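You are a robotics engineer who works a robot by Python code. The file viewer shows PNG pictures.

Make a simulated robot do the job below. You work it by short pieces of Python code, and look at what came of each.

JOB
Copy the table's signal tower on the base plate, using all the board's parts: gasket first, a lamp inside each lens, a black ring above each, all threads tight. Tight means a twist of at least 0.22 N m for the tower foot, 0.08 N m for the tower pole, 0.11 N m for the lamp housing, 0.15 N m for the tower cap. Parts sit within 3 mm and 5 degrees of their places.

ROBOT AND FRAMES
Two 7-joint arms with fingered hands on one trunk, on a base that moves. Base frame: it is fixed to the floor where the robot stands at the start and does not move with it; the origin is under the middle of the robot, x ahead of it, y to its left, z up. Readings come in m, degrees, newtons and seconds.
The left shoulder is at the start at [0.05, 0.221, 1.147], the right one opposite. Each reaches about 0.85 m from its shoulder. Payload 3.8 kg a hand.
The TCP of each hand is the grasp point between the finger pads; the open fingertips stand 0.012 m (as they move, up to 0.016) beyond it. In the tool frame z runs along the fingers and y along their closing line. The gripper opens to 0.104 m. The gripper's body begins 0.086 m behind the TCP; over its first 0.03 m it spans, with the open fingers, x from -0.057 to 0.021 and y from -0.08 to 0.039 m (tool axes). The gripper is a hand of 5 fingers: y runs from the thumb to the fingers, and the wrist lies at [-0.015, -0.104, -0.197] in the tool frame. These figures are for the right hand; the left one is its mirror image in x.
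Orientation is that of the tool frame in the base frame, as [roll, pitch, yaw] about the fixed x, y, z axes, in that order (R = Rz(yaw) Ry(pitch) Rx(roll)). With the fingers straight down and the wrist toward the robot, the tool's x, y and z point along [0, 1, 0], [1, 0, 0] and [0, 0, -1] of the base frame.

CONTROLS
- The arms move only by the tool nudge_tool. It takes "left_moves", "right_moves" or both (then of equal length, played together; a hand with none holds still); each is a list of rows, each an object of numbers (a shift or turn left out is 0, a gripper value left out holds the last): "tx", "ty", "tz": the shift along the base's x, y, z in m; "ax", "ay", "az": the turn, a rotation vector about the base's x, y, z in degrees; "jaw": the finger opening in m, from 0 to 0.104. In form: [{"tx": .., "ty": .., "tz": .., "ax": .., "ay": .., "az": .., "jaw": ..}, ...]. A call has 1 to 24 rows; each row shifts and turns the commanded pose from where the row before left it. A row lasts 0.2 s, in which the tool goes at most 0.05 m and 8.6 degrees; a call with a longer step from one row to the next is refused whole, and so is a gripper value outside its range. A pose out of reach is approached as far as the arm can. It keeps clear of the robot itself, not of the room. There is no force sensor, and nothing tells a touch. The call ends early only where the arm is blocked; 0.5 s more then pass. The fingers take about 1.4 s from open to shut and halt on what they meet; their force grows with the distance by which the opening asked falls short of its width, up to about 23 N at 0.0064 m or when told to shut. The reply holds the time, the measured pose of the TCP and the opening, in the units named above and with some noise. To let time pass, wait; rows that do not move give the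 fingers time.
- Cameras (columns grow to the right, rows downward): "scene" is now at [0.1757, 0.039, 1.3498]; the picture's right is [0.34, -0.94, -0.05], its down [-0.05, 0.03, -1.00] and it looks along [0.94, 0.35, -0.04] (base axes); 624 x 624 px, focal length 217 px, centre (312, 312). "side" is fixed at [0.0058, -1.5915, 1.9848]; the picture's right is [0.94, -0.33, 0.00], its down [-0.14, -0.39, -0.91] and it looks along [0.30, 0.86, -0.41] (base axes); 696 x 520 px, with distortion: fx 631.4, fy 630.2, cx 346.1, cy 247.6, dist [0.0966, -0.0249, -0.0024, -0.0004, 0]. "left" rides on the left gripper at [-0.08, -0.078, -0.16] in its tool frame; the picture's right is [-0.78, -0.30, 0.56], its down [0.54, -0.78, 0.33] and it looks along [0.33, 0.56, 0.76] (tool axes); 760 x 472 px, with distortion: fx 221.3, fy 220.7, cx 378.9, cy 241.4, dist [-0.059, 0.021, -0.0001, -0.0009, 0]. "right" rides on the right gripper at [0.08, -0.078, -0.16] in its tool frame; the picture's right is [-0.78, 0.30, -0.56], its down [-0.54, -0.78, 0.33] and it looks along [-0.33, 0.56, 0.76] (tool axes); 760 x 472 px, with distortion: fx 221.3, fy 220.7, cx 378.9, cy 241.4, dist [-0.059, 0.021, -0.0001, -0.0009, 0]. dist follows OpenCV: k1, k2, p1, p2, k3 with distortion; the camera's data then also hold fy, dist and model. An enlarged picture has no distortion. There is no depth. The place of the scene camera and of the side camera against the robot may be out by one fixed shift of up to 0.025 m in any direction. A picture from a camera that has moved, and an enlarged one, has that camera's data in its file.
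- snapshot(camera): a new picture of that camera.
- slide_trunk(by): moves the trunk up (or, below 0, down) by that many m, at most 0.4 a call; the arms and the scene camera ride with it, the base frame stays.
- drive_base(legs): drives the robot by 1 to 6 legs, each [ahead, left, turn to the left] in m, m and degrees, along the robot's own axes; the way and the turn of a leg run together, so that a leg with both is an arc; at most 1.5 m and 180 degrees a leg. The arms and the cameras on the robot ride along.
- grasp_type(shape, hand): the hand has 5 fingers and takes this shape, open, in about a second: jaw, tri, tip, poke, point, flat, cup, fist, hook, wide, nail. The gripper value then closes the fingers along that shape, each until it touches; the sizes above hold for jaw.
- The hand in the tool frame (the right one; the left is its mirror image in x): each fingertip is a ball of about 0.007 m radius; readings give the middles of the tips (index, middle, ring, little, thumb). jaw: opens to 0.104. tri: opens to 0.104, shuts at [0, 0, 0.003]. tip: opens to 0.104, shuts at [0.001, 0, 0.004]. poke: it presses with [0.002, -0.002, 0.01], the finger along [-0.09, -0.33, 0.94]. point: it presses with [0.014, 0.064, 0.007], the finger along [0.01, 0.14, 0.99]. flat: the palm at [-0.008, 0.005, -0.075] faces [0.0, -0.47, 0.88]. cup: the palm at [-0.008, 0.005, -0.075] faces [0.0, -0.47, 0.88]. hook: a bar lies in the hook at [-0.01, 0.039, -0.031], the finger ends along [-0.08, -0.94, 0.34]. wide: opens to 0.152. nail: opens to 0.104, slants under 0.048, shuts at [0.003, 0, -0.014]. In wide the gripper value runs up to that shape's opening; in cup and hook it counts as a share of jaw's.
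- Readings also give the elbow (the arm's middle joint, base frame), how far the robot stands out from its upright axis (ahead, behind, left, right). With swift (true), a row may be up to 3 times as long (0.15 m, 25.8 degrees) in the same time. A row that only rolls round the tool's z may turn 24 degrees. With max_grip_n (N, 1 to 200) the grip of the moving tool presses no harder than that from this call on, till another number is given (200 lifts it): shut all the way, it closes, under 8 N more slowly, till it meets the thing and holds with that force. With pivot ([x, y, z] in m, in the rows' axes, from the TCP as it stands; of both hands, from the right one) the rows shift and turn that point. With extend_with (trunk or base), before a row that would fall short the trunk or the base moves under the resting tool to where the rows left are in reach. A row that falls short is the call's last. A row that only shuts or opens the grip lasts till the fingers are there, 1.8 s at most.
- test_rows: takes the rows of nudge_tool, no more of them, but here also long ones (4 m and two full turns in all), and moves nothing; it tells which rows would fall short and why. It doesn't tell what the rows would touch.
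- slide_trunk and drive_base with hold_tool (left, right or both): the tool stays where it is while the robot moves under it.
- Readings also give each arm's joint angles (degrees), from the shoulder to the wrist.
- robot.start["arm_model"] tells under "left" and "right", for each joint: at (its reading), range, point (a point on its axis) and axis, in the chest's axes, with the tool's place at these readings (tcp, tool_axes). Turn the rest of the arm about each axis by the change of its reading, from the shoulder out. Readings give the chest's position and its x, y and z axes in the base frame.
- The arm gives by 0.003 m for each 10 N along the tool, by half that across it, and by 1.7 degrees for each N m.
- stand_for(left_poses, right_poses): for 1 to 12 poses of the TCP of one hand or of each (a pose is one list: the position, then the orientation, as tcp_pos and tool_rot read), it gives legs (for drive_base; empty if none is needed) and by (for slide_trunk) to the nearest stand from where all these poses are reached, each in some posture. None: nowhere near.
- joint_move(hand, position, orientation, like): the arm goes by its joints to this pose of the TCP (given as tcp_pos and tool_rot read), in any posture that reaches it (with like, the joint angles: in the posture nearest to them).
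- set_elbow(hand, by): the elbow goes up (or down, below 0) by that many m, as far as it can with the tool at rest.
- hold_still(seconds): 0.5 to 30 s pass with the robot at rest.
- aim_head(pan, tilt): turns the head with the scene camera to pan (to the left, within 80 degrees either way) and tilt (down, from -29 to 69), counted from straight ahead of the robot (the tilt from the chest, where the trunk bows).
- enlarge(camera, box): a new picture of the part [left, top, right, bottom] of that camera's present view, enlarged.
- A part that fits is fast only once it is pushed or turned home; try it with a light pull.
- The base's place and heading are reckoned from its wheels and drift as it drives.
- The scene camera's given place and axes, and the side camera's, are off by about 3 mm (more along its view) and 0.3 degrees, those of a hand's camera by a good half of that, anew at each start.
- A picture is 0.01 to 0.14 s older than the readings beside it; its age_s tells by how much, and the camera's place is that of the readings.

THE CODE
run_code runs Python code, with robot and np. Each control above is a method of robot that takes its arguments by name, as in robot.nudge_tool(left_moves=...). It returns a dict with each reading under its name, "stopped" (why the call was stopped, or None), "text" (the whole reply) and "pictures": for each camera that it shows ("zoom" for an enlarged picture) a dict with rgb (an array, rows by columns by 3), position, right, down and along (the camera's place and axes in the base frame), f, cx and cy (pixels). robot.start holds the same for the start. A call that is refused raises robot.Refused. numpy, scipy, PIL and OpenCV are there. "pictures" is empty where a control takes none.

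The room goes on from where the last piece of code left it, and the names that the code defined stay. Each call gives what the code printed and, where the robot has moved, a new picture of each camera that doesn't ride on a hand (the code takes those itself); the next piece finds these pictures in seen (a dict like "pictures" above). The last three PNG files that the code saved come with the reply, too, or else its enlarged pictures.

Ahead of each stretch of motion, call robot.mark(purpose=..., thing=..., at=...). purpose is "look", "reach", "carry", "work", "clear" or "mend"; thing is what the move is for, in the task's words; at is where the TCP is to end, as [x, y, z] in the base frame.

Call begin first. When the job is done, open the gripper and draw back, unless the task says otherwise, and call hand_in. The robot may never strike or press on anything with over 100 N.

Request:
begin()

```text
The code runs in /workdir/runs/start0.
time: 0.0
left_tcp_pos: [0.4308, 0.2655, 1.0061]
left_tool_rot: [-179.9, 0.1, 90.1]
left_finger_gap: 0.1033
left_shape: jaw
left_fingertips: [[-0.0066, 0.0577, 0.0026], [0.0109, 0.0593, 0.004], [0.0286, 0.0596, 0.0005], [0.0438, 0.0574, -0.019], [0.0002, -0.0588, 0.0018]]
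left_joint angles: [29.5, 60.6, -2.7, 136.3, 56.4, -97.5, 40.7]
left_elbow: [0.1306, 0.474, 1.0232]
right_tcp_pos: [0.4908, -0.0772, 1.0106]
right_tool_rot: [-180.0, 0.0, 90.0]
right_finger_gap: 0.1035
right_shape: jaw
right_fingertips: [[0.0064, 0.0576, 0.0026], [-0.0105, 0.0591, 0.004], [-0.0276, 0.0586, 0.0003], [-0.0427, 0.0573, -0.019], [-0.0007, -0.0597, 0.002]]
right_joint angles: [82.4, 39.1, -62.9, 119.4, -129.0, 98.9, -112.7]
right_elbow: [0.2892, -0.3851, 1.0914]
trunk travel left (down, up): [-0.225, 0.231]
robot x, y, heading: [-0.0015, 0.0014, 0.3]
stands out: [0.567, 0.387, 0.555, 0.453]
chest position: [0.0108, 0.001, 1.1535]
chest axes: [[0.99, 0.0, -0.1411], [0.0, 1.0, -0.0001], [0.1411, 0.0001, 0.99]]
head pan, tilt: [20.3, -5.5]
at 0 s; pictures: scene, side
```

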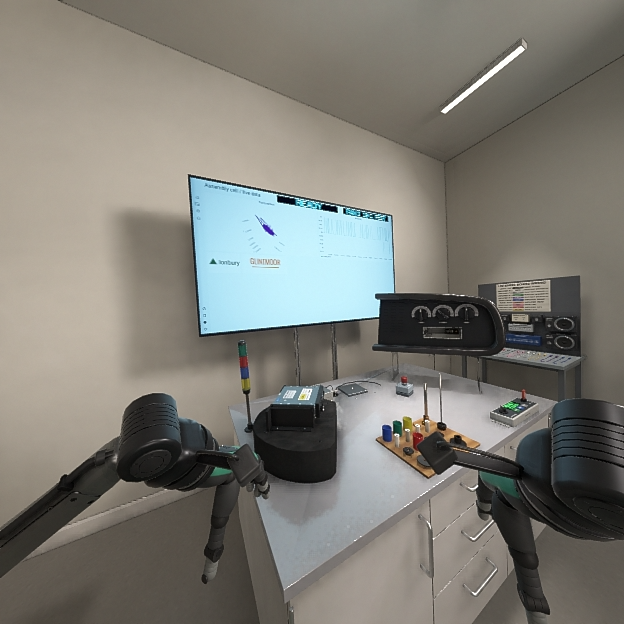

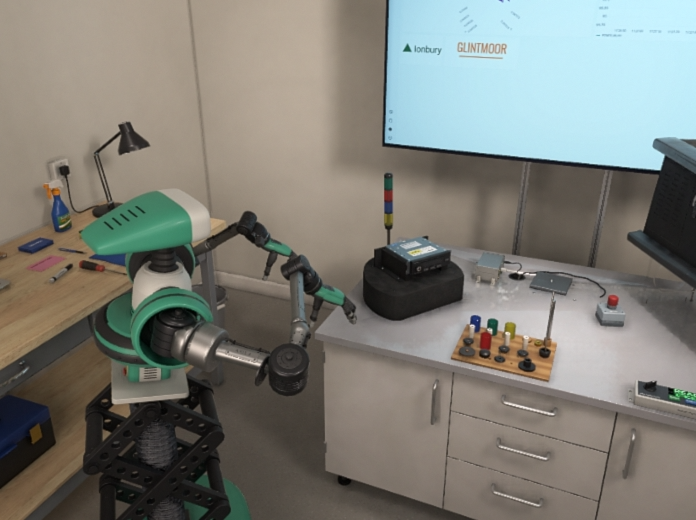

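```python
from PIL import Image
import cv2, json
print(robot.start.keys())
print(robot.start['arm_model'])
for k,v in robot.start['pictures'].items():
    print(k,{a:b for a,b in v.items() if a!='rgb'})
r=robot.enlarge(camera='side',box=[440,280,570,390]); Image.fromarray(r['pictures']['zoom']['rgb']).save('a.png'); print({a:b for a,b in r['pictures']['zoom'].items() if a!='rgb'}, r['pictures']['zoom']['rgb'].shape)
r=robot.enlarge(camera='side',box=[340,160,440,270]); Image.fromarray(r['pictures']['zoom']['rgb']).save('b.png')
r=robot.enlarge(camera='scene',box=[370,365,490,485]); Image.fromarray(r['pictures']['zoom']['rgb']).save('c.png')
```

```text
dict_keys(['stopped', 'text', 'time', 'left_tcp_pos', 'left_tool_rot', 'left_finger_gap', 'left_shape', 'left_fingertips', 'left_joint angles', 'left_elbow', 'right_tcp_pos', 'right_tool_rot', 'right_finger_gap', 'right_shape', 'right_fingertips', 'right_joint angles', 'right_elbow', 'trunk travel left (down, up)', 'robot x, y, heading', 'stands out', 'chest position', 'chest axes', 'head pan, tilt', 'pictures', 'arm_model'])
{'left': {'at': [29.5, 60.58, -2.68, 136.32, 56.38, -97.5, 40.7], 'range': [[-66.0, 170.0], [-23.0, 147.0], [-147.0, 147.0], [2.0, 144.0], [-164.0, 164.0], [-115.0, 115.0], [-172.0, 172.0]], 'point': [[0.0397, 0.152, 0.0002], [0.0397, 0.221, 0.0002], [0.0609, 0.2974, -0.0372], [0.1367, 0.4747, -0.1111], [0.2067, 0.4242, -0.0445], [0.3047, 0.2802, 0.0948], [0.3436, 0.2802, 0.056]], 'axis': [[0.0, -1.0, -0.0001], [0.8702, 0.0, 0.4927], [-0.242, -0.871, 0.4275], [0.388, -0.4907, -0.7802], [-0.4391, 0.6458, -0.6246], [-0.4599, -0.7588, -0.4612], [-0.7079, -0.0003, 0.7064]], 'slides': [False, False, False, False, False, False, False], 'tcp': [0.4358, 0.2652, -0.0858], 'tool_axes': [[-0.0009, 1.0, -0.0004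], [0.9901, 0.001, 0.1402], [0.1402, -0.0003, -0.9901]]}, 'right': {'at': [82.36, 39.08, -62.92, 119.44, -129.02, 98.89, -112.66], 'range': [[-66.0, 170.0], [-23.0, 147.0], [-147.0, 147.0], [2.0, 144.0], [-164.0, 164.0], [-115.0, 115.0], [-172.0, 172.0]], 'point': [[0.0397, -0.1521, 0.0002], [0.0397, -0.2212, 0.0002], [0.1071, -0.2764, -0.0088], [0.2826, -0.3848, -0.0187], [0.3281, -0.2953, 0.0238], [0.3636, -0.092, 0.1083], [0.4025, -0.092, 0.0695]], 'axis': [[0.0, -1.0, -0.0001], [-0.1327, 0.0001, -0.9912], [0.7694, -0.6304, -0.1031], [-0.1663, -0.3534, 0.9206], [0.1591, 0.9117, 0.3787], [-0.6515, 0.3852, -0.6536], [0.7083, 0.0001, -0.7059]], 'slides': [False, False, False, False, False, False, False], 'tcp': [0.4948, -0.077, -0.0723], 'tool_axes': [[-0.0002, 1.0, 0.0], [0.99, 0.0002, 0.1409], [0.1409, 0.0, -0.99]]}}
scene {'position': array([0.1757, 0.039 , 1.3498]), 'right': array([ 0.3434, -0.9379, -0.0489]), 'down': array([-0.0522,  0.0329, -0.9981]), 'along': array([ 0.9377,  0.3453, -0.0376]), 'f': 217.1, 'cx': 312.0, 'cy': 312.0, 'age_s': 0.069}
right {'position': array([0.4129, 0.0029, 1.1714]), 'right': array([ 0.2971, -0.7752,  0.5574]), 'down': array([-0.7754, -0.5366, -0.333 ]), 'along': array([ 0.5572, -0.3333, -0.7605]), 'f': 221.3, 'cx': 378.9, 'cy': 241.4, 'fy': 220.7, 'dist': array([-0.059 ,  0.021 , -0.0001, -0.0009,  0.    ]), 'model': 'radial', 'age_s': 0.067}
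left {'position': array([0.3529, 0.1863, 1.1665]), 'right': array([-0.2968, -0.7757, -0.5568]), 'down': array([-0.7779,  0.5347, -0.3302]), 'along': array([ 0.5539,  0.3351, -0.7622]), 'f': 221.3, 'cx': 378.9, 'cy': 241.4, 'fy': 220.7, 'dist': array([-0.059 ,  0.021 , -0.0001, -0.0009,  0.    ]), 'model': 'radial', 'age_s': 0.067}
side {'position': array([ 0.0058, -1.5915,  1.9848]), 'right': array([ 0.9443, -0.3292,  0.    ]), 'down': array([-0.1353, -0.388 , -0.9117]), 'along': array([ 0.3001,  0.8609, -0.4109]), 'f': 631.4, 'cx': 346.1, 'cy': 247.6, 'fy': 630.2, 'dist': array([ 0.0966, -0.0249, -0.0024, -0.0004,  0.    ]), 'model': 'radial', 'age_s': 0.092}
{'position': array([ 0.0058, -1.5915,  1.9848]), 'right': array([ 0.9443, -0.3292,  0.    ]), 'down': array([-0.1353, -0.388 , -0.9117]), 'along': array([ 0.3001,  0.8609, -0.4109]), 'f': 2976.2, 'cx': -394.2, 'cy': -152.2, 'age_s': 0.092} (517, 696, 3)
at 0 s; pictures: a.png, b.png, c.png
```

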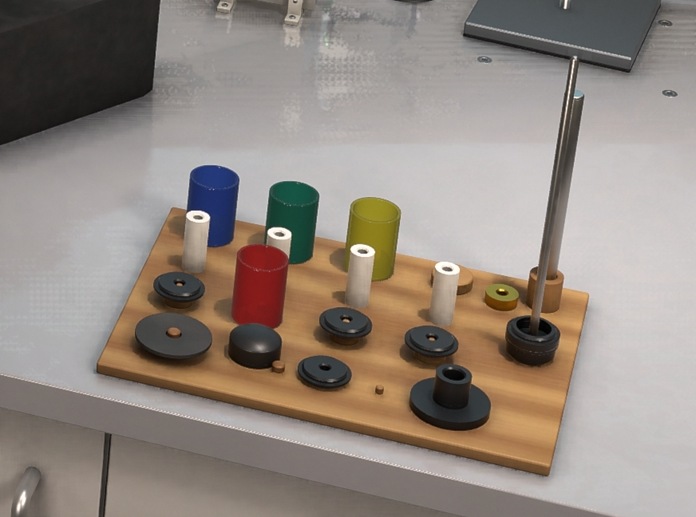

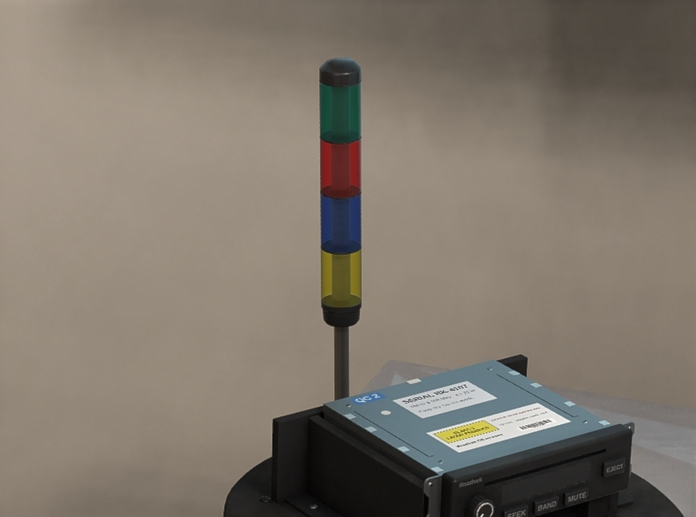

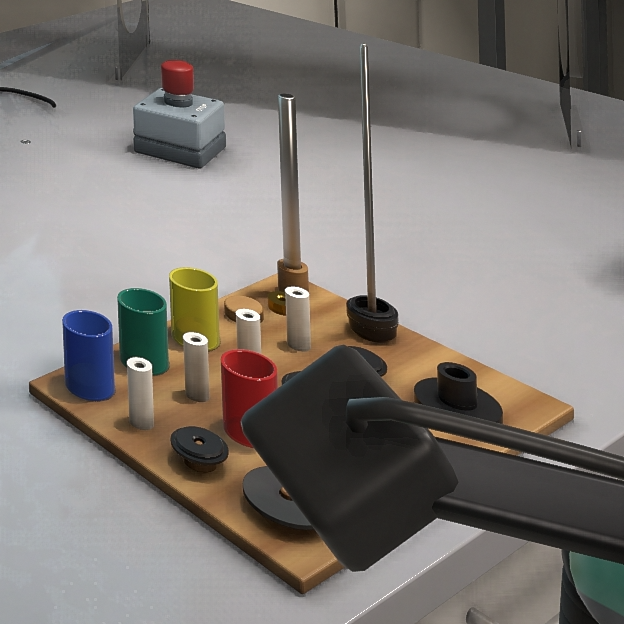

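```python
def Z(cam,box,name):
    r=robot.enlarge(camera=cam,box=box); p=r['pictures']['zoom']; Image.fromarray(p['rgb']).save(name); return p
def S(cam,name):
    r=robot.snapshot(camera=cam); p=r['pictures'][cam]; Image.fromarray(p['rgb']).save(name); return p
z1=Z('side',[470,235,610,330],'a.png')
z2=Z('scene',[195,330,315,450],'b.png')
z3=Z('scene',[305,345,425,425],'c.png')
```

```text
at 0 s; pictures: a.png, b.png, c.png
```

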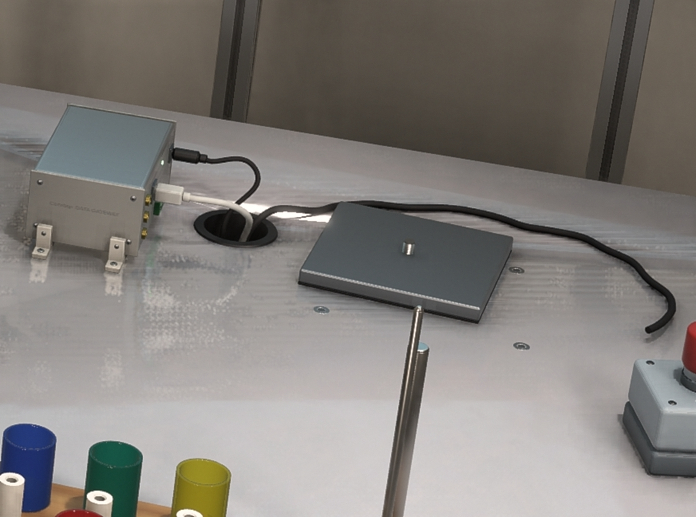

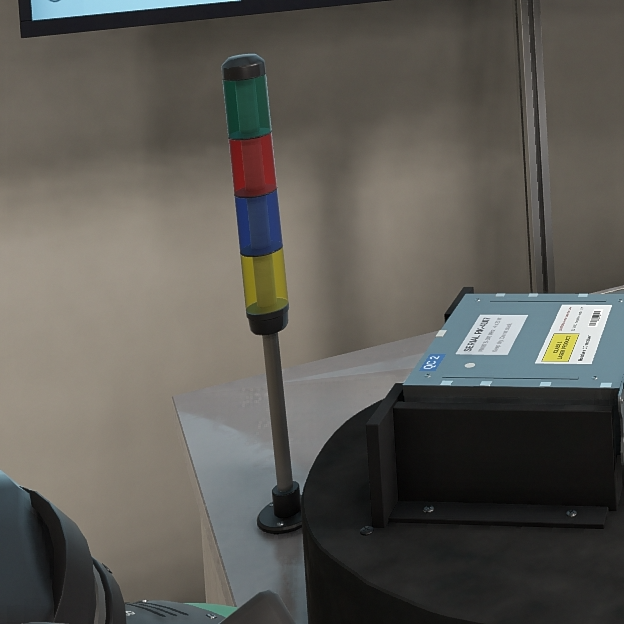

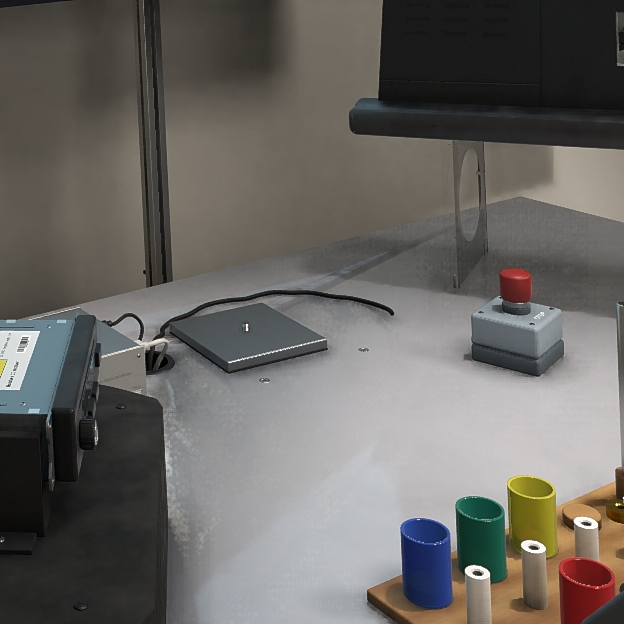

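```python
z4=Z('side',[448,305,510,370],'a.png')
z5=Z('side',[500,315,565,380],'b.png')
pr=S('right','c.png')
```

```text
at 0 s; pictures: a.png, b.png, c.png
```

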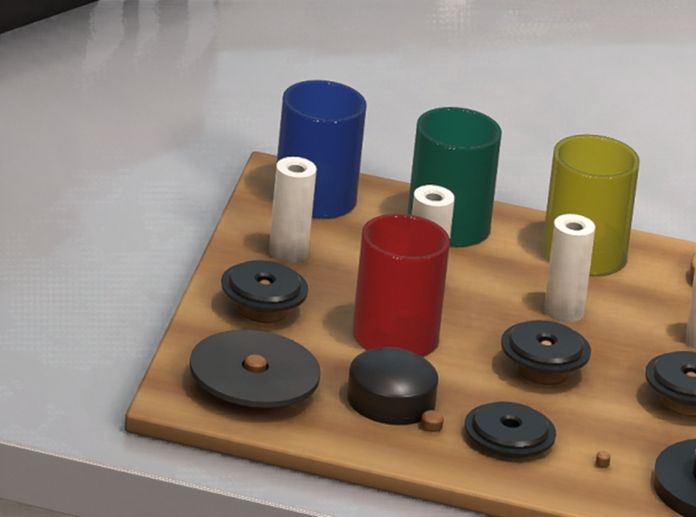

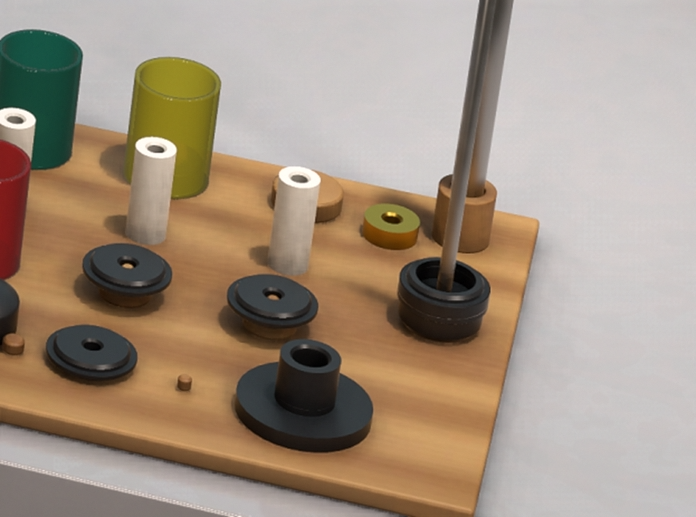

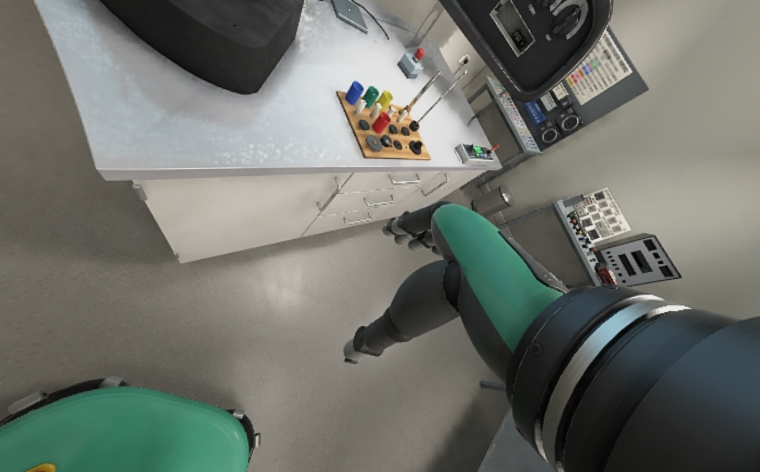

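```python
np.set_printoptions(precision=4,suppress=True,linewidth=160)
from scipy.spatial.transform import Rotation as Rot
def ray(p,uv):
    u,v=uv
    if 'dist' in p and p.get('dist') is not None:
        K=np.array([[p['f'],0,p['cx']],[0,p.get('fy',p['f']),p['cy']],[0,0,1.]])
        x,y=cv2.undistortPointsIter(np.array([[[u,v]]],float),K,np.array(p['dist']),None,None,(3,100,1e-9))[0,0]
    else:
        x=(u-p['cx'])/p['f']; y=(v-p['cy'])/p['f']
    d=x*np.array(p['right'])+y*np.array(p['down'])+np.array(p['along'])
    return np.array(p['position'],float),d/np.linalg.norm(d)
def proj(p,X):
    X=np.atleast_2d(np.array(X,float))-np.array(p['position'])
    c=np.stack([X@np.array(p['right']),X@np.array(p['down']),X@np.array(p['along'])],1)
    x=c[:,0]/c[:,2]; y=c[:,1]/c[:,2]
    if 'dist' in p and p.get('dist') is not None:
        k1,k2,p1,p2,k3=p['dist']; r2=x*x+y*y; g=1+k1*r2+k2*r2**2+k3*r2**3
        x,y=x*g+2*p1*x*y+p2*(r2+2*x*x), y*g+p1*(r2+2*y*y)+2*p2*x*y
    o=np.stack([p['f']*x+p['cx'],p.get('fy',p['f'])*y+p['cy']],1)
    return o[0] if len(o)==1 else o
def tri(*obs):
    A=np.zeros((3,3)); b=np.zeros(3); R=[ray(p,uv) for p,uv in obs]
    for o,d in R:
        M=np.eye(3)-np.outer(d,d); A+=M; b+=M@o
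    X=np.linalg.solve(A,b)
    return X,[round(float(np.linalg.norm(np.cross(X-o,d))),4) for o,d in R]
def onz(p,uv,z):
    o,d=ray(p,uv); return o+d*(z-o[2])/d[2]
zs=Z('side',[440,280,570,390],'t.png'); zc=Z('scene',[370,365,490,485],'t.png'); zt=Z('side',[340,160,440,270],'t.png')
print('stud',tri((z1,(408,244)),(z3,(246,324))))
print('rod top',tri((zs,(574,58)),(zc,(364,45))))
print('pole top',tri((zs,(579,94)),(zc,(287,96))))
print('blue top',tri((zs,(213,177)),(zc,(88,322))))
print('foot top',tri((zs,(453,373)),(zc,(456,371))))
print('board c1',tri((zs,(98,366)),(zc,(303,585))))
print('board c2',tri((zs,(172,209)),(zc,(30,383))))
print('board c3',tri((zs,(549,468)),(zc,(573,410))))
print('model top',tri((zt,(340,60)),(z2,(243,56))))
print('model housing bottom',tri((zt,(342,325)),(z2,(269,333))))
a=Z('side',[372,168,408,200],'a.png'); b=Z('side',[372,205,408,240],'b.png'); c=Z('scene',[225,375,270,440],'c.png')
```

```text
stud (array([1.537 , 0.2927, 0.8094]), [0.0034, 0.0034])
rod top (array([ 1.1995, -0.1407,  1.0334]), [0.0019, 0.0019])
pole top (array([ 1.25  , -0.09  ,  0.9696]), [0.0024, 0.0024])
blue top (array([1.0646, 0.0732, 0.8482]), [0.0019, 0.0019])
foot top (array([ 1.1081, -0.1776,  0.8259]), [0.0018, 0.0018])
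board c1 (array([ 0.9078, -0.0496,  0.7942]), [0.002, 0.002])
board c2 (array([1.0592, 0.1175, 0.7962]), [0.002, 0.002])
board c3 (array([ 1.1343, -0.2556,  0.7947]), [0.0021, 0.0021])
model top (array([0.9815, 0.683 , 1.2019]), [0.004, 0.004])
model housing bottom (array([0.9867, 0.6765, 0.9554]), [0.0037, 0.0037])
at 0 s; pictures: a.png, b.png, c.png
```

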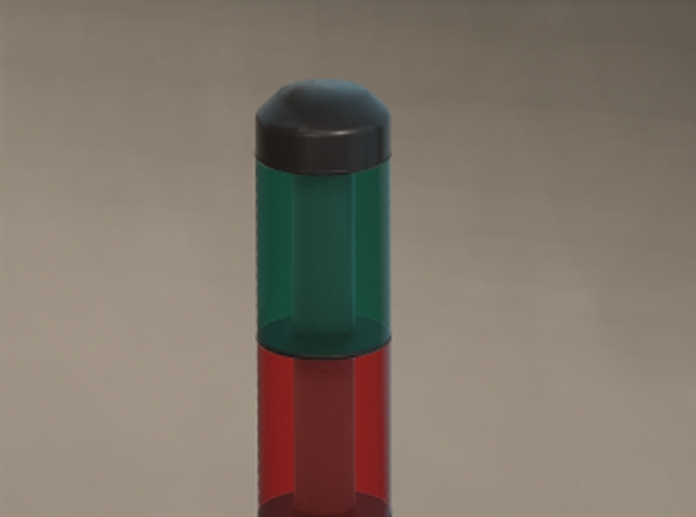

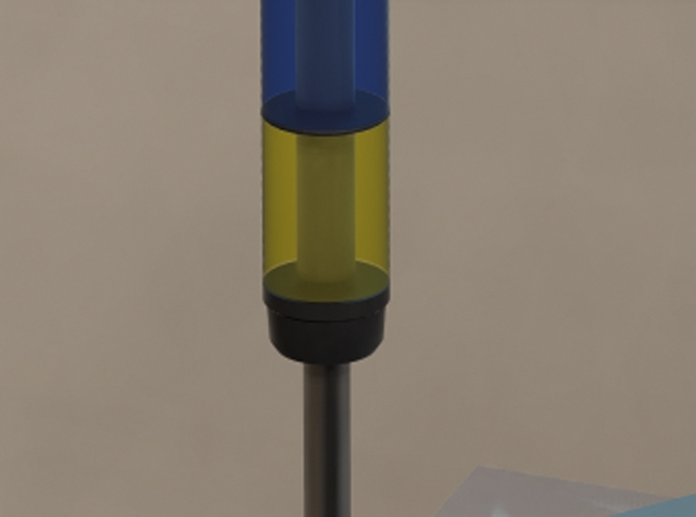

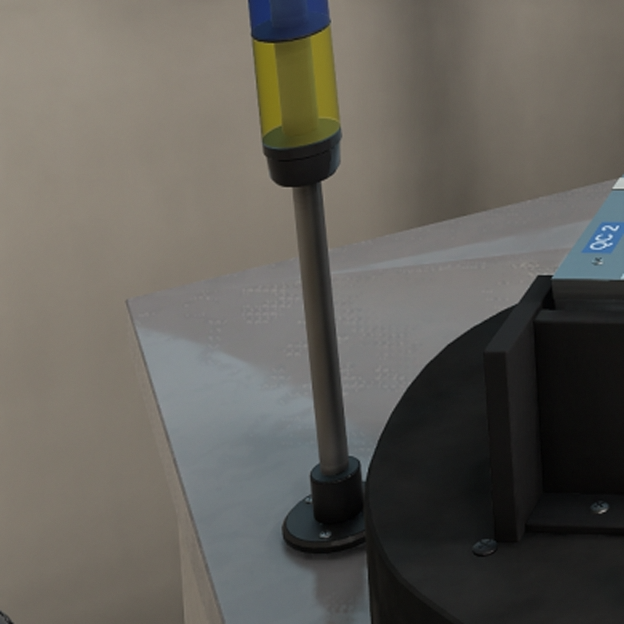

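```python
P0=robot.start['pictures']; sc0=P0['scene']; sd0=P0['side']
th=np.radians(47.7); U=np.array([np.cos(th),np.sin(th),0]); V=np.array([-np.sin(th),np.cos(th),0])
def uv(X): return np.array([X@U,X@V,X[2]])
print('corner',uv(tri((sc0,(286,592)),(sd0,(316,332)))[0]))
for px in [(316,332),(450,360),(600,401),(690,421)]:
    print(px,uv(onz(sd0,px,0.785)))
for n,px in [('pl FL',(301,271)),('pl FR',(481,310)),('pl BR',(513,237)),('pl BL',(339,202))]:
    print(n,uv(onz(z1,px,0.80)))
print('plate corners',uv(tri((z1,(301,271)),(z3,(228,363)))[0]),uv(tri((z1,(481,310)),(z3,(327,339)))[0]),uv(tri((z1,(513,237)),(z3,(262,303)))[0]))
print('stud',uv(tri((z1,(408,244)),(z3,(246,324)))[0]))
print('estop',uv(tri((sd0,(613,298)),(z3,(515,274)))[0]))
print('dash corner',uv(tri((sd0,(629,236)),(z3,(353,115)))[0]))
print('tv BL',uv(tri((sd0,(384,146)),(sc0,(199,335)))[0]))
print('tv bottom mid',uv(tri((sd0,(527,162)),(sc0,(297,326)))[0]),uv(tri((sd0,(608,169)),(sc0,(335,324)))[0]))
stud=tri((z1,(408,244)),(z3,(246,324)))[0]
for z in [0.82,1.0,1.25]:
    for rot in [[180,0,90+47.7],[135,0,90+47.7],[90,0,90+47.7]]:
        try:
            r=robot.stand_for(right_poses=[[*stud[:2],z,*rot]])
            print(z,rot,r['text'])
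        except Exception as e: print(e)
```

```text
corner [ 0.5452 -0.2239  0.7904]
(316, 332) [ 0.5593 -0.2205  0.785 ]
(450, 360) [ 0.5771 -0.7024  0.785 ]
(600, 401) [ 0.5483 -1.1605  0.785 ]
(690, 421) [ 0.5565 -1.3916  0.785 ]
pl FL [ 1.1965 -0.8662  0.8   ]
pl FR [ 1.1846 -1.0041  0.8   ]
pl BR [ 1.3243 -1.0151  0.8   ]
pl BL [ 1.3345 -0.8767  0.8   ]
plate corners [ 1.1907 -0.8665  0.7995] [ 1.1788 -1.0041  0.7996] [ 1.3146 -1.0153  0.8003]
stud [ 1.2509 -0.9399  0.8094]
estop [ 1.0369 -1.1623  0.8848]
dash corner [ 1.3139 -1.185   1.0206]
tv BL [ 1.5756 -0.0969  1.1986]
tv bottom mid [ 1.6241 -0.7438  1.1849] [ 1.6176 -1.0714  1.1812]
0.82 [180, 0, 137.7] legs: None
by: None
0.82 [135, 0, 137.7] legs: [[0.825, -0.375, 0.0], [0.0, 0.0, 90.0]]
by: -0.2
0.82 [90, 0, 137.7] legs: [[0.825, -0.375, 0.0], [0.0, 0.0, 90.0]]
by: -0.2
1.0 [180, 0, 137.7] legs: None
by: None
1.0 [135, 0, 137.7] legs: [[0.825, -0.375, 0.0], [0.0, 0.0, 90.0]]
by: -0.2
1.0 [90, 0, 137.7] legs: [[0.825, -0.375, 0.0], [0.0, 0.0, 90.0]]
by: -0.2
1.25 [180, 0, 137.7] legs: None
by: None
1.25 [135, 0, 137.7] legs: None
by: None
1.25 [90, 0, 137.7] legs: [[0.825, -0.375, 0.0], [0.0, 0.0, 90.0]]
by: -0.1
at 0 s; pictures: scene, side
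```

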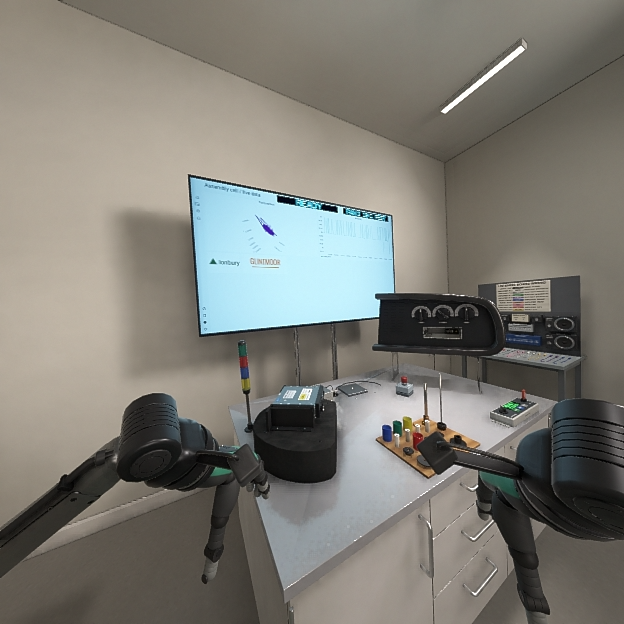

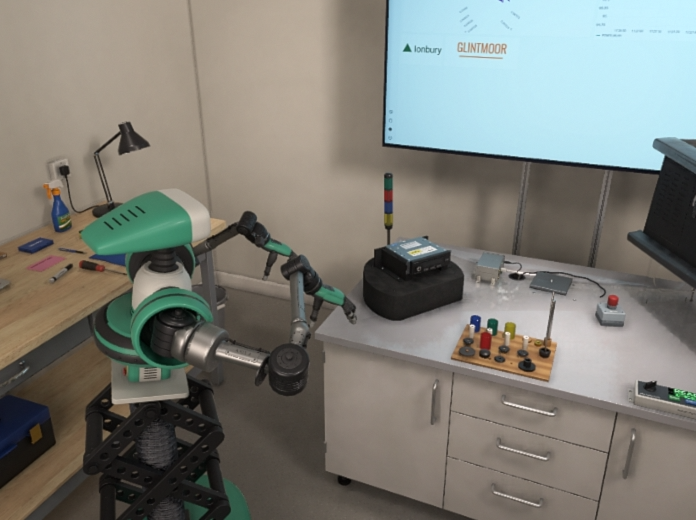

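```python
def XY(u,v,z): return u*U+v*V+np.array([0,0,z])
def legs_end(legs):
    x,y,h=-0.0015,0.0014,np.radians(0.3)
    for a,l,t in legs:
        x+=a*np.cos(h)-l*np.sin(h); y+=a*np.sin(h)+l*np.cos(h); h+=np.radians(t)
    return uv(np.array([x,y,0]))[:2],np.degrees(h)-47.7
for hand in ['right','left']:
  for u_ in [0.7,0.9,1.0,1.1,1.15,1.2,1.25]:
    for z in [0.82]:
        X=XY(u_,-0.94,z)
        r=robot.stand_for(**{hand+'_poses':[[*X,180,0,137.7]]})
        print(hand,u_,z,r['legs'],r['by'],legs_end(r['legs']) if r['legs'] is not None else None)
pl=S('left','a.png')
```

```text
right 0.7 0.82 [[0.525, -0.15, 0.0]] -0.2 (array([ 0.245 , -0.4859]), np.float64(-47.400000000000006))
right 0.9 0.82 [[0.525, -0.15, 0.0], [0.0, 0.0, 60.0]] -0.1 (array([ 0.245 , -0.4859]), np.float64(12.599999999999987))
right 1.0 0.82 [[0.675, -0.3, 0.0], [0.0, 0.0, 60.0]] -0.2 (array([ 0.2361, -0.6979]), np.float64(12.599999999999987))
right 1.1 0.82 [[0.825, -0.375, 0.0], [0.0, 0.0, 90.0]] -0.1 (array([ 0.2824, -0.8591]), np.float64(42.599999999999994))
right 1.15 0.82 [[0.825, -0.375, 0.0], [0.0, 0.0, 90.0]] -0.2 (array([ 0.2824, -0.8591]), np.float64(42.599999999999994))
right 1.2 0.82 [[0.825, -0.375, 0.0], [0.0, 0.0, 90.0]] -0.2 (array([ 0.2824, -0.8591]), np.float64(42.599999999999994))
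right 1.25 0.82 None None None
left 0.7 0.82 [[0.6, -0.225, 0.0]] 0.0 (array([ 0.2405, -0.5919]), np.float64(-47.400000000000006))
left 0.9 0.82 [[0.6, -0.225, 0.0]] -0.2 (array([ 0.2405, -0.5919]), np.float64(-47.400000000000006))
left 1.0 0.82 [[0.675, -0.3, 0.0]] -0.2 (array([ 0.2361, -0.6979]), np.float64(-47.400000000000006))
left 1.1 0.82 [[0.9, -0.45, 0.0]] -0.1 (array([ 0.278, -0.965]), np.float64(-47.400000000000006))
left 1.15 0.82 [[0.9, -0.45, 0.0]] -0.2 (array([ 0.278, -0.965]), np.float64(-47.400000000000006))
left 1.2 0.82 [[0.9, -0.45, 0.0]] -0.2 (array([ 0.278, -0.965]), np.float64(-47.400000000000006))
left 1.25 0.82 None None None
at 0 s; pictures: scene, side, a.png
```

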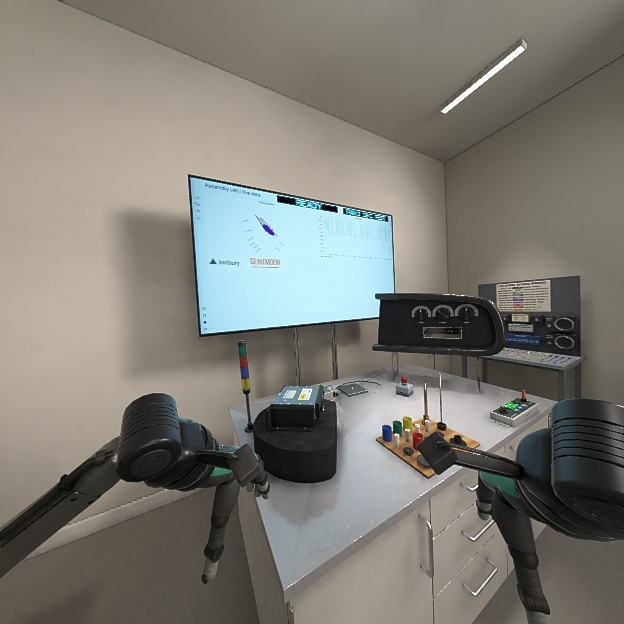

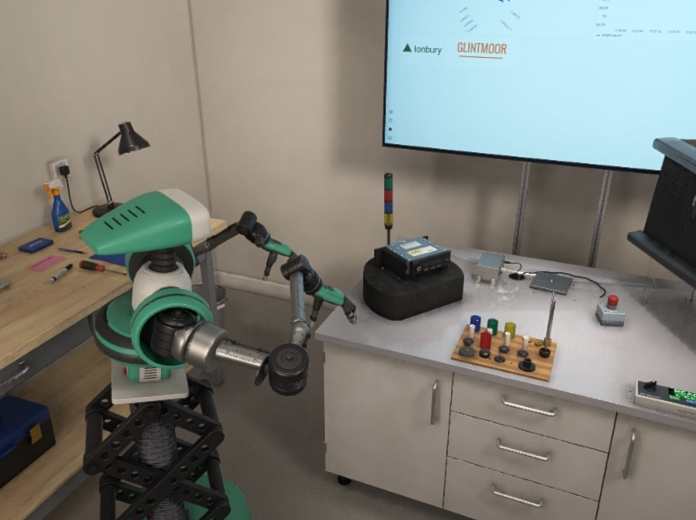

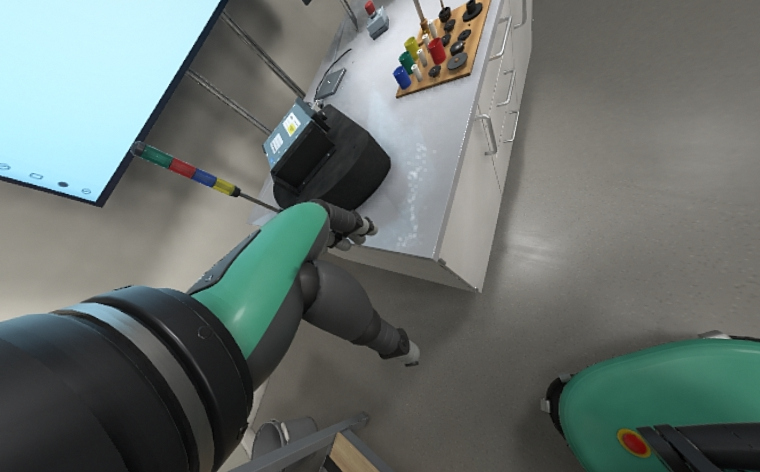

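```python
print(tri((pl,(545,405)),(pr,(112,381))), tri((pl,(712,335)),(pr,(256,440))))
print('handle',uv(tri((pl,(494,150)),(pr,(321,207)))[0]),uv(tri((sd0,(436,385)),(sc0,(423,518)))[0]))
print('cab corner bottom',uv(tri((pl,(480,291)),(pr,(181,262)))[0]), 'top corner',uv(tri((pl,(436,257)),(pr,(97,169)))[0]))
a=Z('side',[40,170,380,520],'a.png')
b=Z('side',[515,260,590,305],'b.png')
c=Z('scene',[330,370,380,405],'c.png')
```

```text
(array([-0.0995,  0.4264, -1.3402]), [0.0316, 0.0316]) (array([ 0.1664, -0.269 ,  0.023 ]), [0.0556, 0.0556])
handle [ 0.5663 -0.6715  0.5055] [ 0.5659 -0.6654  0.6844]
cab corner bottom [ 0.6058 -0.2457  0.0708] top corner [ 0.5572 -0.2226  0.7583]
at 0 s; pictures: a.png, b.png, c.png
```

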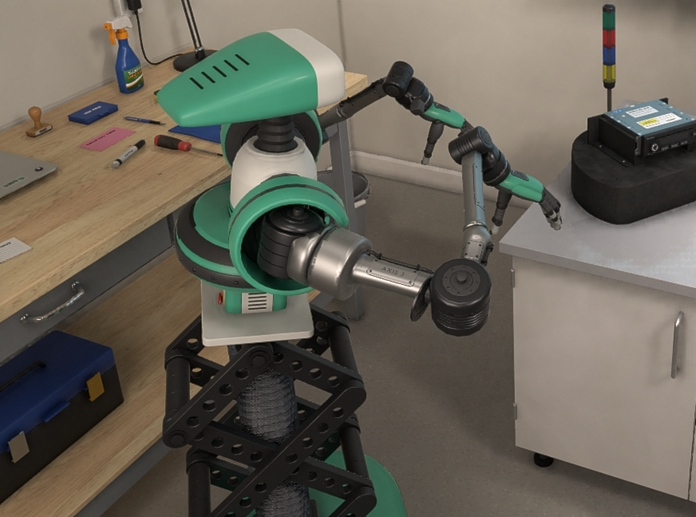

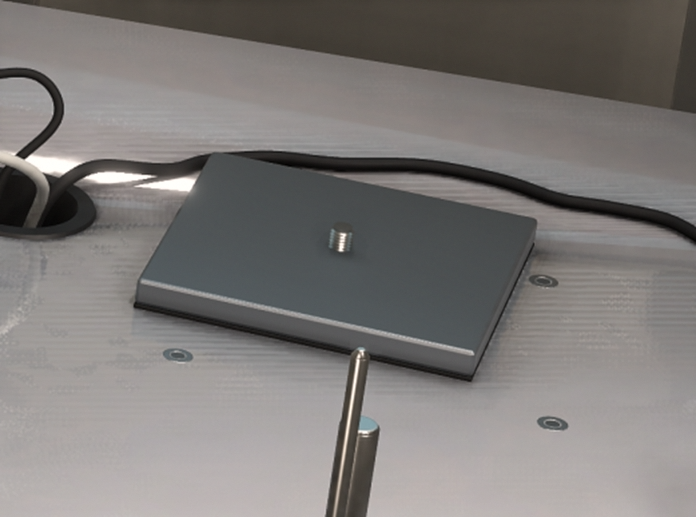

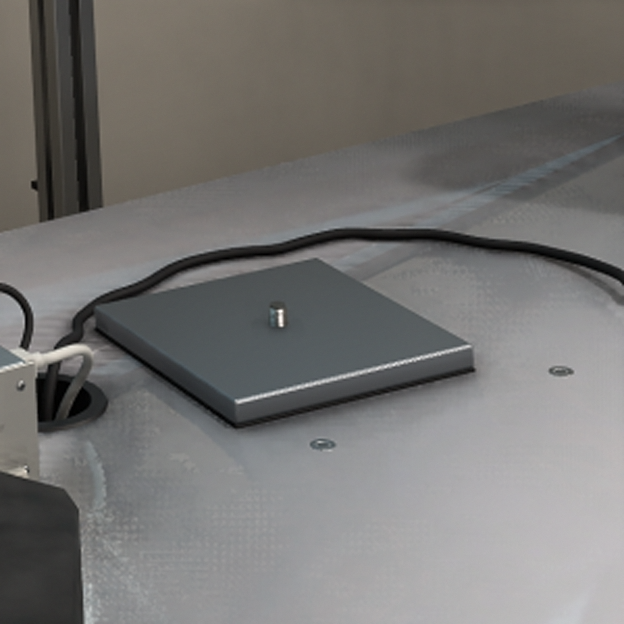

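```python
AM=robot.start['arm_model']
def rotm(a,t):
    a=a/np.linalg.norm(a); K=np.array([[0,-a[2],a[1]],[a[2],0,-a[0]],[-a[1],a[0],0]])
    return np.eye(3)+np.sin(t)*K+(1-np.cos(t))*K@K
_M={h:dict(at=np.array(AM[h]['at']),pt=np.array(AM[h]['point']),ax=np.array(AM[h]['axis']),tcp=np.array(AM[h]['tcp']),R=Rot.from_matrix(np.array(AM[h]['tool_axes']).T).as_matrix(),rng=np.array(AM[h]['range'])) for h in ['left','right']}
def fk(h,q,full=False):
    m=_M[h]; R=np.eye(3); t=np.zeros(3); pts=[]; axs=[]
    for i in range(7):
        p=R@m['pt'][i]+t; a=R@m['ax'][i]; pts.append(p); axs.append(a/np.linalg.norm(a))
        Q=rotm(a,np.radians(q[i]-m['at'][i])); R=Q@R; t=Q@(t-p)+p
    P=R@m['tcp']+t; Rt=R@m['R']
    return (P,Rt,np.array(pts),np.array(axs)) if full else (P,Rt)
def ik(h,P,R,q0,it=60,marg=3,center=0.0):
    m=_M[h]; q=np.array(q0,float); lo=m['rng'][:,0]+marg; hi=m['rng'][:,1]-marg
    for k in range(it):
        p,r,pts,axs=fk(h,q,True)
        e=np.r_[P-p,0.25*Rot.from_matrix(R@r.T).as_rotvec()]
        if np.linalg.norm(e)<2e-4 and (center==0 or k>25): break
        J=np.vstack([np.cross(axs,p-pts).T,0.25*axs.T])
        W=np.ones(7)
        for _ in range(3):
            Jw=J*W; Ji=Jw.T@np.linalg.inv(Jw@Jw.T+1e-4*np.eye(6))
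            dq=W*(Ji@e)
            if center and k<25:
                mid=(lo+hi)/2; g=-center*((q-mid)/((hi-lo)/2))**3
                dq=dq+W*(g-Ji@(Jw@g))
            bad=((q<=lo+1e-6)&(dq<0))|((q>=hi-1e-6)&(dq>0))
            if not bad.any(): break
            W[bad]=0
        dq=np.degrees(dq); s=np.abs(dq).max()
        if s>20: dq*=20/s
        q=np.clip(q+dq,lo,hi)
    p,r=fk(h,q); e=np.r_[P-p,0.25*Rot.from_matrix(R@r.T).as_rotvec()]
    return q,np.linalg.norm(e)
def RR(rpy): return Rot.from_euler('xyz',rpy,degrees=True).as_matrix()
def rpy(R): return Rot.from_matrix(R).as_euler('xyz',degrees=True)
def chest(st): return np.array(st['chest position']),Rot.from_matrix(np.array(st['chest axes']).T).as_matrix()
st=robot.start
cp,cR=chest(st)
for h in ['left','right']:
    P,R,pts,axs=fk(h,st[h+'_joint angles'],True); print(cp+cR@P,rpy(cR@R)); print(cp+pts@cR.T)
    print('j7 in tool',R.T@axs[6], R.T@(pts[5]-P),R.T@(pts[6]-P))
for dx in [0.2,0.24,0.26,0.28,0.3,0.35,0.4,0.45]:
    r=robot.test_rows(right_moves=[dict(tx=dx,ty=-0.14,tz=-0.19)])
    P=np.array(st['right_tcp_pos'])+[dx,-0.14,-0.19]
    q,e=ik('right',cR.T@(P-cp),cR.T@RR(st['right_tool_rot']),st['right_joint angles'])
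    print(dx,P,round(e,4),q.round(),r['text'])
```

```text
[0.4301 0.2663 1.0069] [-179.908     0.0157   90.0598]
[[0.0501 0.153  1.1481]
 [0.0501 0.222  1.1481]
 [0.0658 0.2984 1.1081]
 [0.1304 0.4757 1.0242]
 [0.2092 0.4252 1.0803]
 [0.3259 0.2813 1.2043]
 [0.3589 0.2813 1.1603]]
j7 in tool [ 0.0001 -0.6018 -0.7986] [ 0.015  -0.1045 -0.1972] [ 0.015  -0.0714 -0.1533]
[ 0.4907 -0.0763  1.0125] [179.995    0.0212  89.9844]
[[ 0.0501 -0.1511  1.1481]
 [ 0.0501 -0.2202  1.1481]
 [ 0.1156 -0.2754  1.1298]
 [ 0.2879 -0.3839  1.0953]
 [ 0.339  -0.2944  1.131 ]
 [ 0.3863 -0.0912  1.2097]
 [ 0.4193 -0.0912  1.1658]]
j7 in tool [-0.      0.6018  0.7987] [-0.015  -0.1044 -0.1973] [-0.015  -0.0714 -0.1534]
0.2 [ 0.6908 -0.2172  0.8206] 0.0 [  72.   35.  -69.   66. -132.   55. -145.] every row is in reach
right fingertips at the last pose, as now bent (base frame): [[0.749, -0.211, 0.818], [0.75, -0.228, 0.817], [0.75, -0.245, 0.821], [0.748, -0.26, 0.84], [0.632, -0.217, 0.819]]
0.24 [ 0.7308 -0.2172  0.8206] 0.0 [  76.   25.  -68.   48. -128.   51. -154.] every row is in reach
right fingertips at the last pose, as now bent (base frame): [[0.789, -0.211, 0.818], [0.79, -0.228, 0.817], [0.79, -0.245, 0.821], [0.788, -0.26, 0.84], [0.672, -0.217, 0.819]]
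0.26 [ 0.7508 -0.2172  0.8206] 0.0002 [  79.   18.  -67.   34. -125.   48. -161.] every row is in reach
right fingertips at the last pose, as now bent (base frame): [[0.809, -0.211, 0.818], [0.81, -0.228, 0.817], [0.81, -0.245, 0.821], [0.808, -0.26, 0.84], [0.692, -0.217, 0.819]]
0.28 [ 0.7708 -0.2172  0.8206] 0.0066 [  87.   10.  -99.   16.  -90.   39. -169.] right hand would fall short: row 1 (row 1: joint 7 at its end (1 is at the shoulder); short by 0.008 m and 0.0 degrees; the last pose is in reach with the trunk moved by -0.1 m; with extend_with the robot looks for a place from which the rows are in reach)
right fingertips at the last pose, as now bent (base frame): [[0.829, -0.211, 0.818], [0.83, -0.228, 0.817], [0.83, -0.245, 0.821], [0.828, -0.26, 0.84], [0.712, -0.217, 0.819]]
0.3 [ 0.7908 -0.2172  0.8206] 0.0537 [  84.    4.  -87.    5.  -95.   40. -169.] right hand would fall short: row 1 (row 1: joint 7 at its end (1 is at the shoulder); short by 0.03 m and 0.0 degrees; the last pose is in reach with the trunk moved by -0.15 m; with extend_with the robot looks for a place from which the rows are in reach)
right fingertips at the last pose, as now bent (base frame): [[0.849, -0.211, 0.818], [0.85, -0.228, 0.817], [0.85, -0.245, 0.821], [0.848, -0.26, 0.84], [0.732, -0.217, 0.819]]
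0.35 [ 0.8408 -0.2172  0.8206] 0.1088 [  82.    3.  -86.    5.  -96.   40. -169.] right hand would fall short: row 1 (row 1: the arm is stretched; short by 0.086 m and 0.0 degrees; the last pose is in reach with the trunk moved by -0.15 m; with extend_with the robot looks for a place from which the rows are in reach)
right fingertips at the last pose, as now bent (base frame): [[0.899, -0.211, 0.818], [0.9, -0.228, 0.817], [0.9, -0.245, 0.821], [0.898, -0.26, 0.84], [0.782, -0.217, 0.819]]
0.4 [ 0.8908 -0.2172  0.8206] 0.1702 [  80.    3.  -87.    5.  -96.   39. -169.] right hand would fall short: row 1 (row 1: the arm is stretched; short by 0.137 m and 0.0 degrees; no clear posture reaches the last pose from here; it does with the base 0.1 m ahead and 0.0 to the left and the trunk moved by -0.15; with extend_with the robot looks for a place from which the rows are in reach)
right fingertips at the last pose, as now bent (base frame): [[0.949, -0.211, 0.818], [0.95, -0.228, 0.817], [0.95, -0.245, 0.821], [0.948, -0.26, 0.84], [0.832, -0.217, 0.819]]
0.45 [ 0.9408 -0.2172  0.8206] 0.2313 [  78.    3.  -88.    5.  -96.   38. -169.] right hand would fall short: row 1 (row 1: the arm is stretched; short by 0.189 m and 0.0 degrees; no clear posture reaches the last pose from here; it does with the base 0.2 m ahead and 0.0 to the left and the trunk moved by -0.15; with extend_with the robot looks for a place from which the rows are in reach)
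right fingertips at the last pose, as now bent (base frame): [[0.999, -0.211, 0.818], [1.0, -0.228, 0.817], [1.0, -0.245, 0.821], [0.998, -0.26, 0.84], [0.882, -0.217, 0.819]]
at 0 s; pictures: scene, side
```

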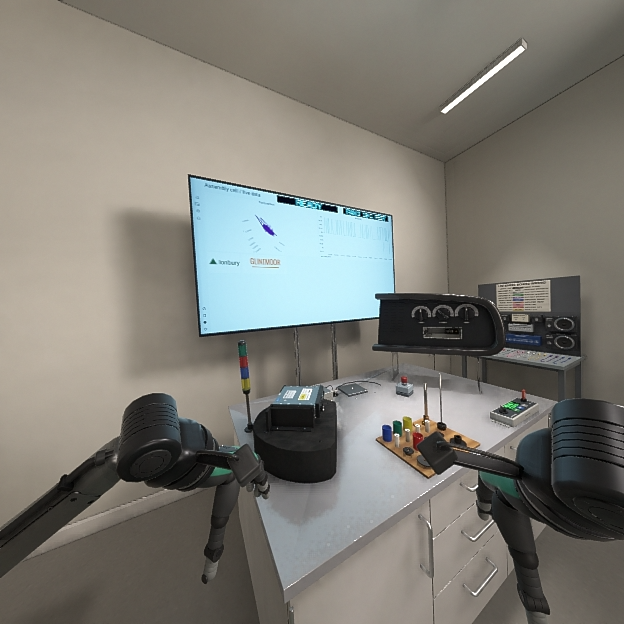

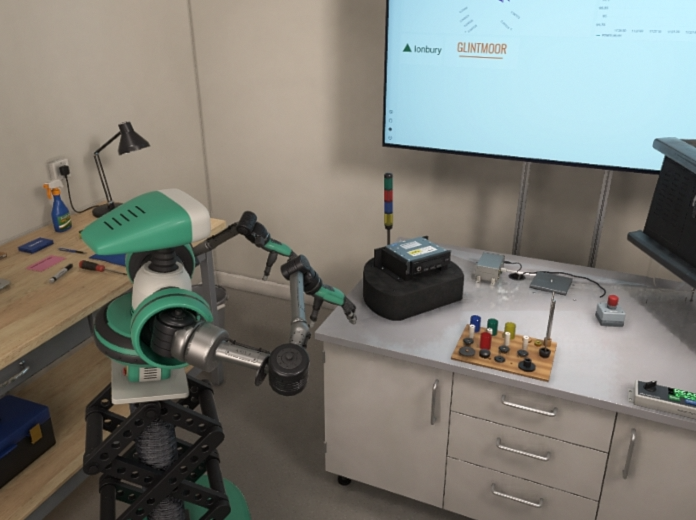

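```python
import re
for z in [0.82,0.95,1.05,1.15,1.25]:
    lo,hi=0.6,1.0; best=None
    for k in range(7):
        x=(lo+hi)/2
        t=robot.test_rows(right_moves=[dict(tx=x-0.4908,ty=-0.14,tz=z-1.0106)])['text'].split('\n')[0]
        if 'every row' in t or 'is in reach' in t.replace('rows are in reach',''): lo=x; best=t
        else: hi=x
    print(z,round(lo,3),best[-190:] if best else None)
for u_ in [1.2,1.21,1.22,1.23,1.24,1.25]:
  for dv in [0,0.03,0.06]:
    X=XY(u_,-0.94+dv,0.82)
    r=robot.stand_for(right_poses=[[*X,180,0,137.7]])
    print(u_,dv,r['by'],legs_end(r['legs']) if r['legs'] is not None else None)
```

```text
0.82 0.856 the arm is stretched; short by 0.1 m and 0.0 degrees; the last pose is in reach with the trunk moved by -0.2 m; with extend_with the robot looks for a place from which the rows are in reach)
0.95 0.819 s at the shoulder); short by 0.045 m and 0.0 degrees; the last pose is in reach with the trunk moved by -0.2 m; with extend_with the robot looks for a place from which the rows are in reach)
1.05 0.778  at the shoulder); short by 0.009 m and 0.0 degrees; the last pose is in reach with the trunk moved by -0.05 m; with extend_with the robot looks for a place from which the rows are in reach)
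1.15 0.747 every row is in reach
1.25 0.731 is at the shoulder); short by 0.033 m and 0.0 degrees; the last pose is in reach with the trunk moved by 0.2 m; with extend_with the robot looks for a place from which the rows are in reach)
1.2 0 -0.2 (array([ 0.2824, -0.8591]), np.float64(42.599999999999994))
1.2 0.03 -0.2 (array([ 0.2824, -0.8591]), np.float64(42.599999999999994))
1.2 0.06 -0.2 (array([ 0.2824, -0.8591]), np.float64(42.599999999999994))
1.21 0 -0.2 (array([ 0.2824, -0.8591]), np.float64(42.599999999999994))
1.21 0.03 -0.2 (array([ 0.2824, -0.8591]), np.float64(42.599999999999994))
1.21 0.06 -0.2 (array([ 0.2824, -0.8591]), np.float64(42.599999999999994))
1.22 0 None None
1.22 0.03 None None
1.22 0.06 None None
1.23 0 None None
1.23 0.03 None None
1.23 0.06 None None
1.24 0 None None
1.24 0.03 None None
1.24 0.06 None None
1.25 0 None None
1.25 0.03 None None
1.25 0.06 None None
at 0 s; pictures: scene, side
```

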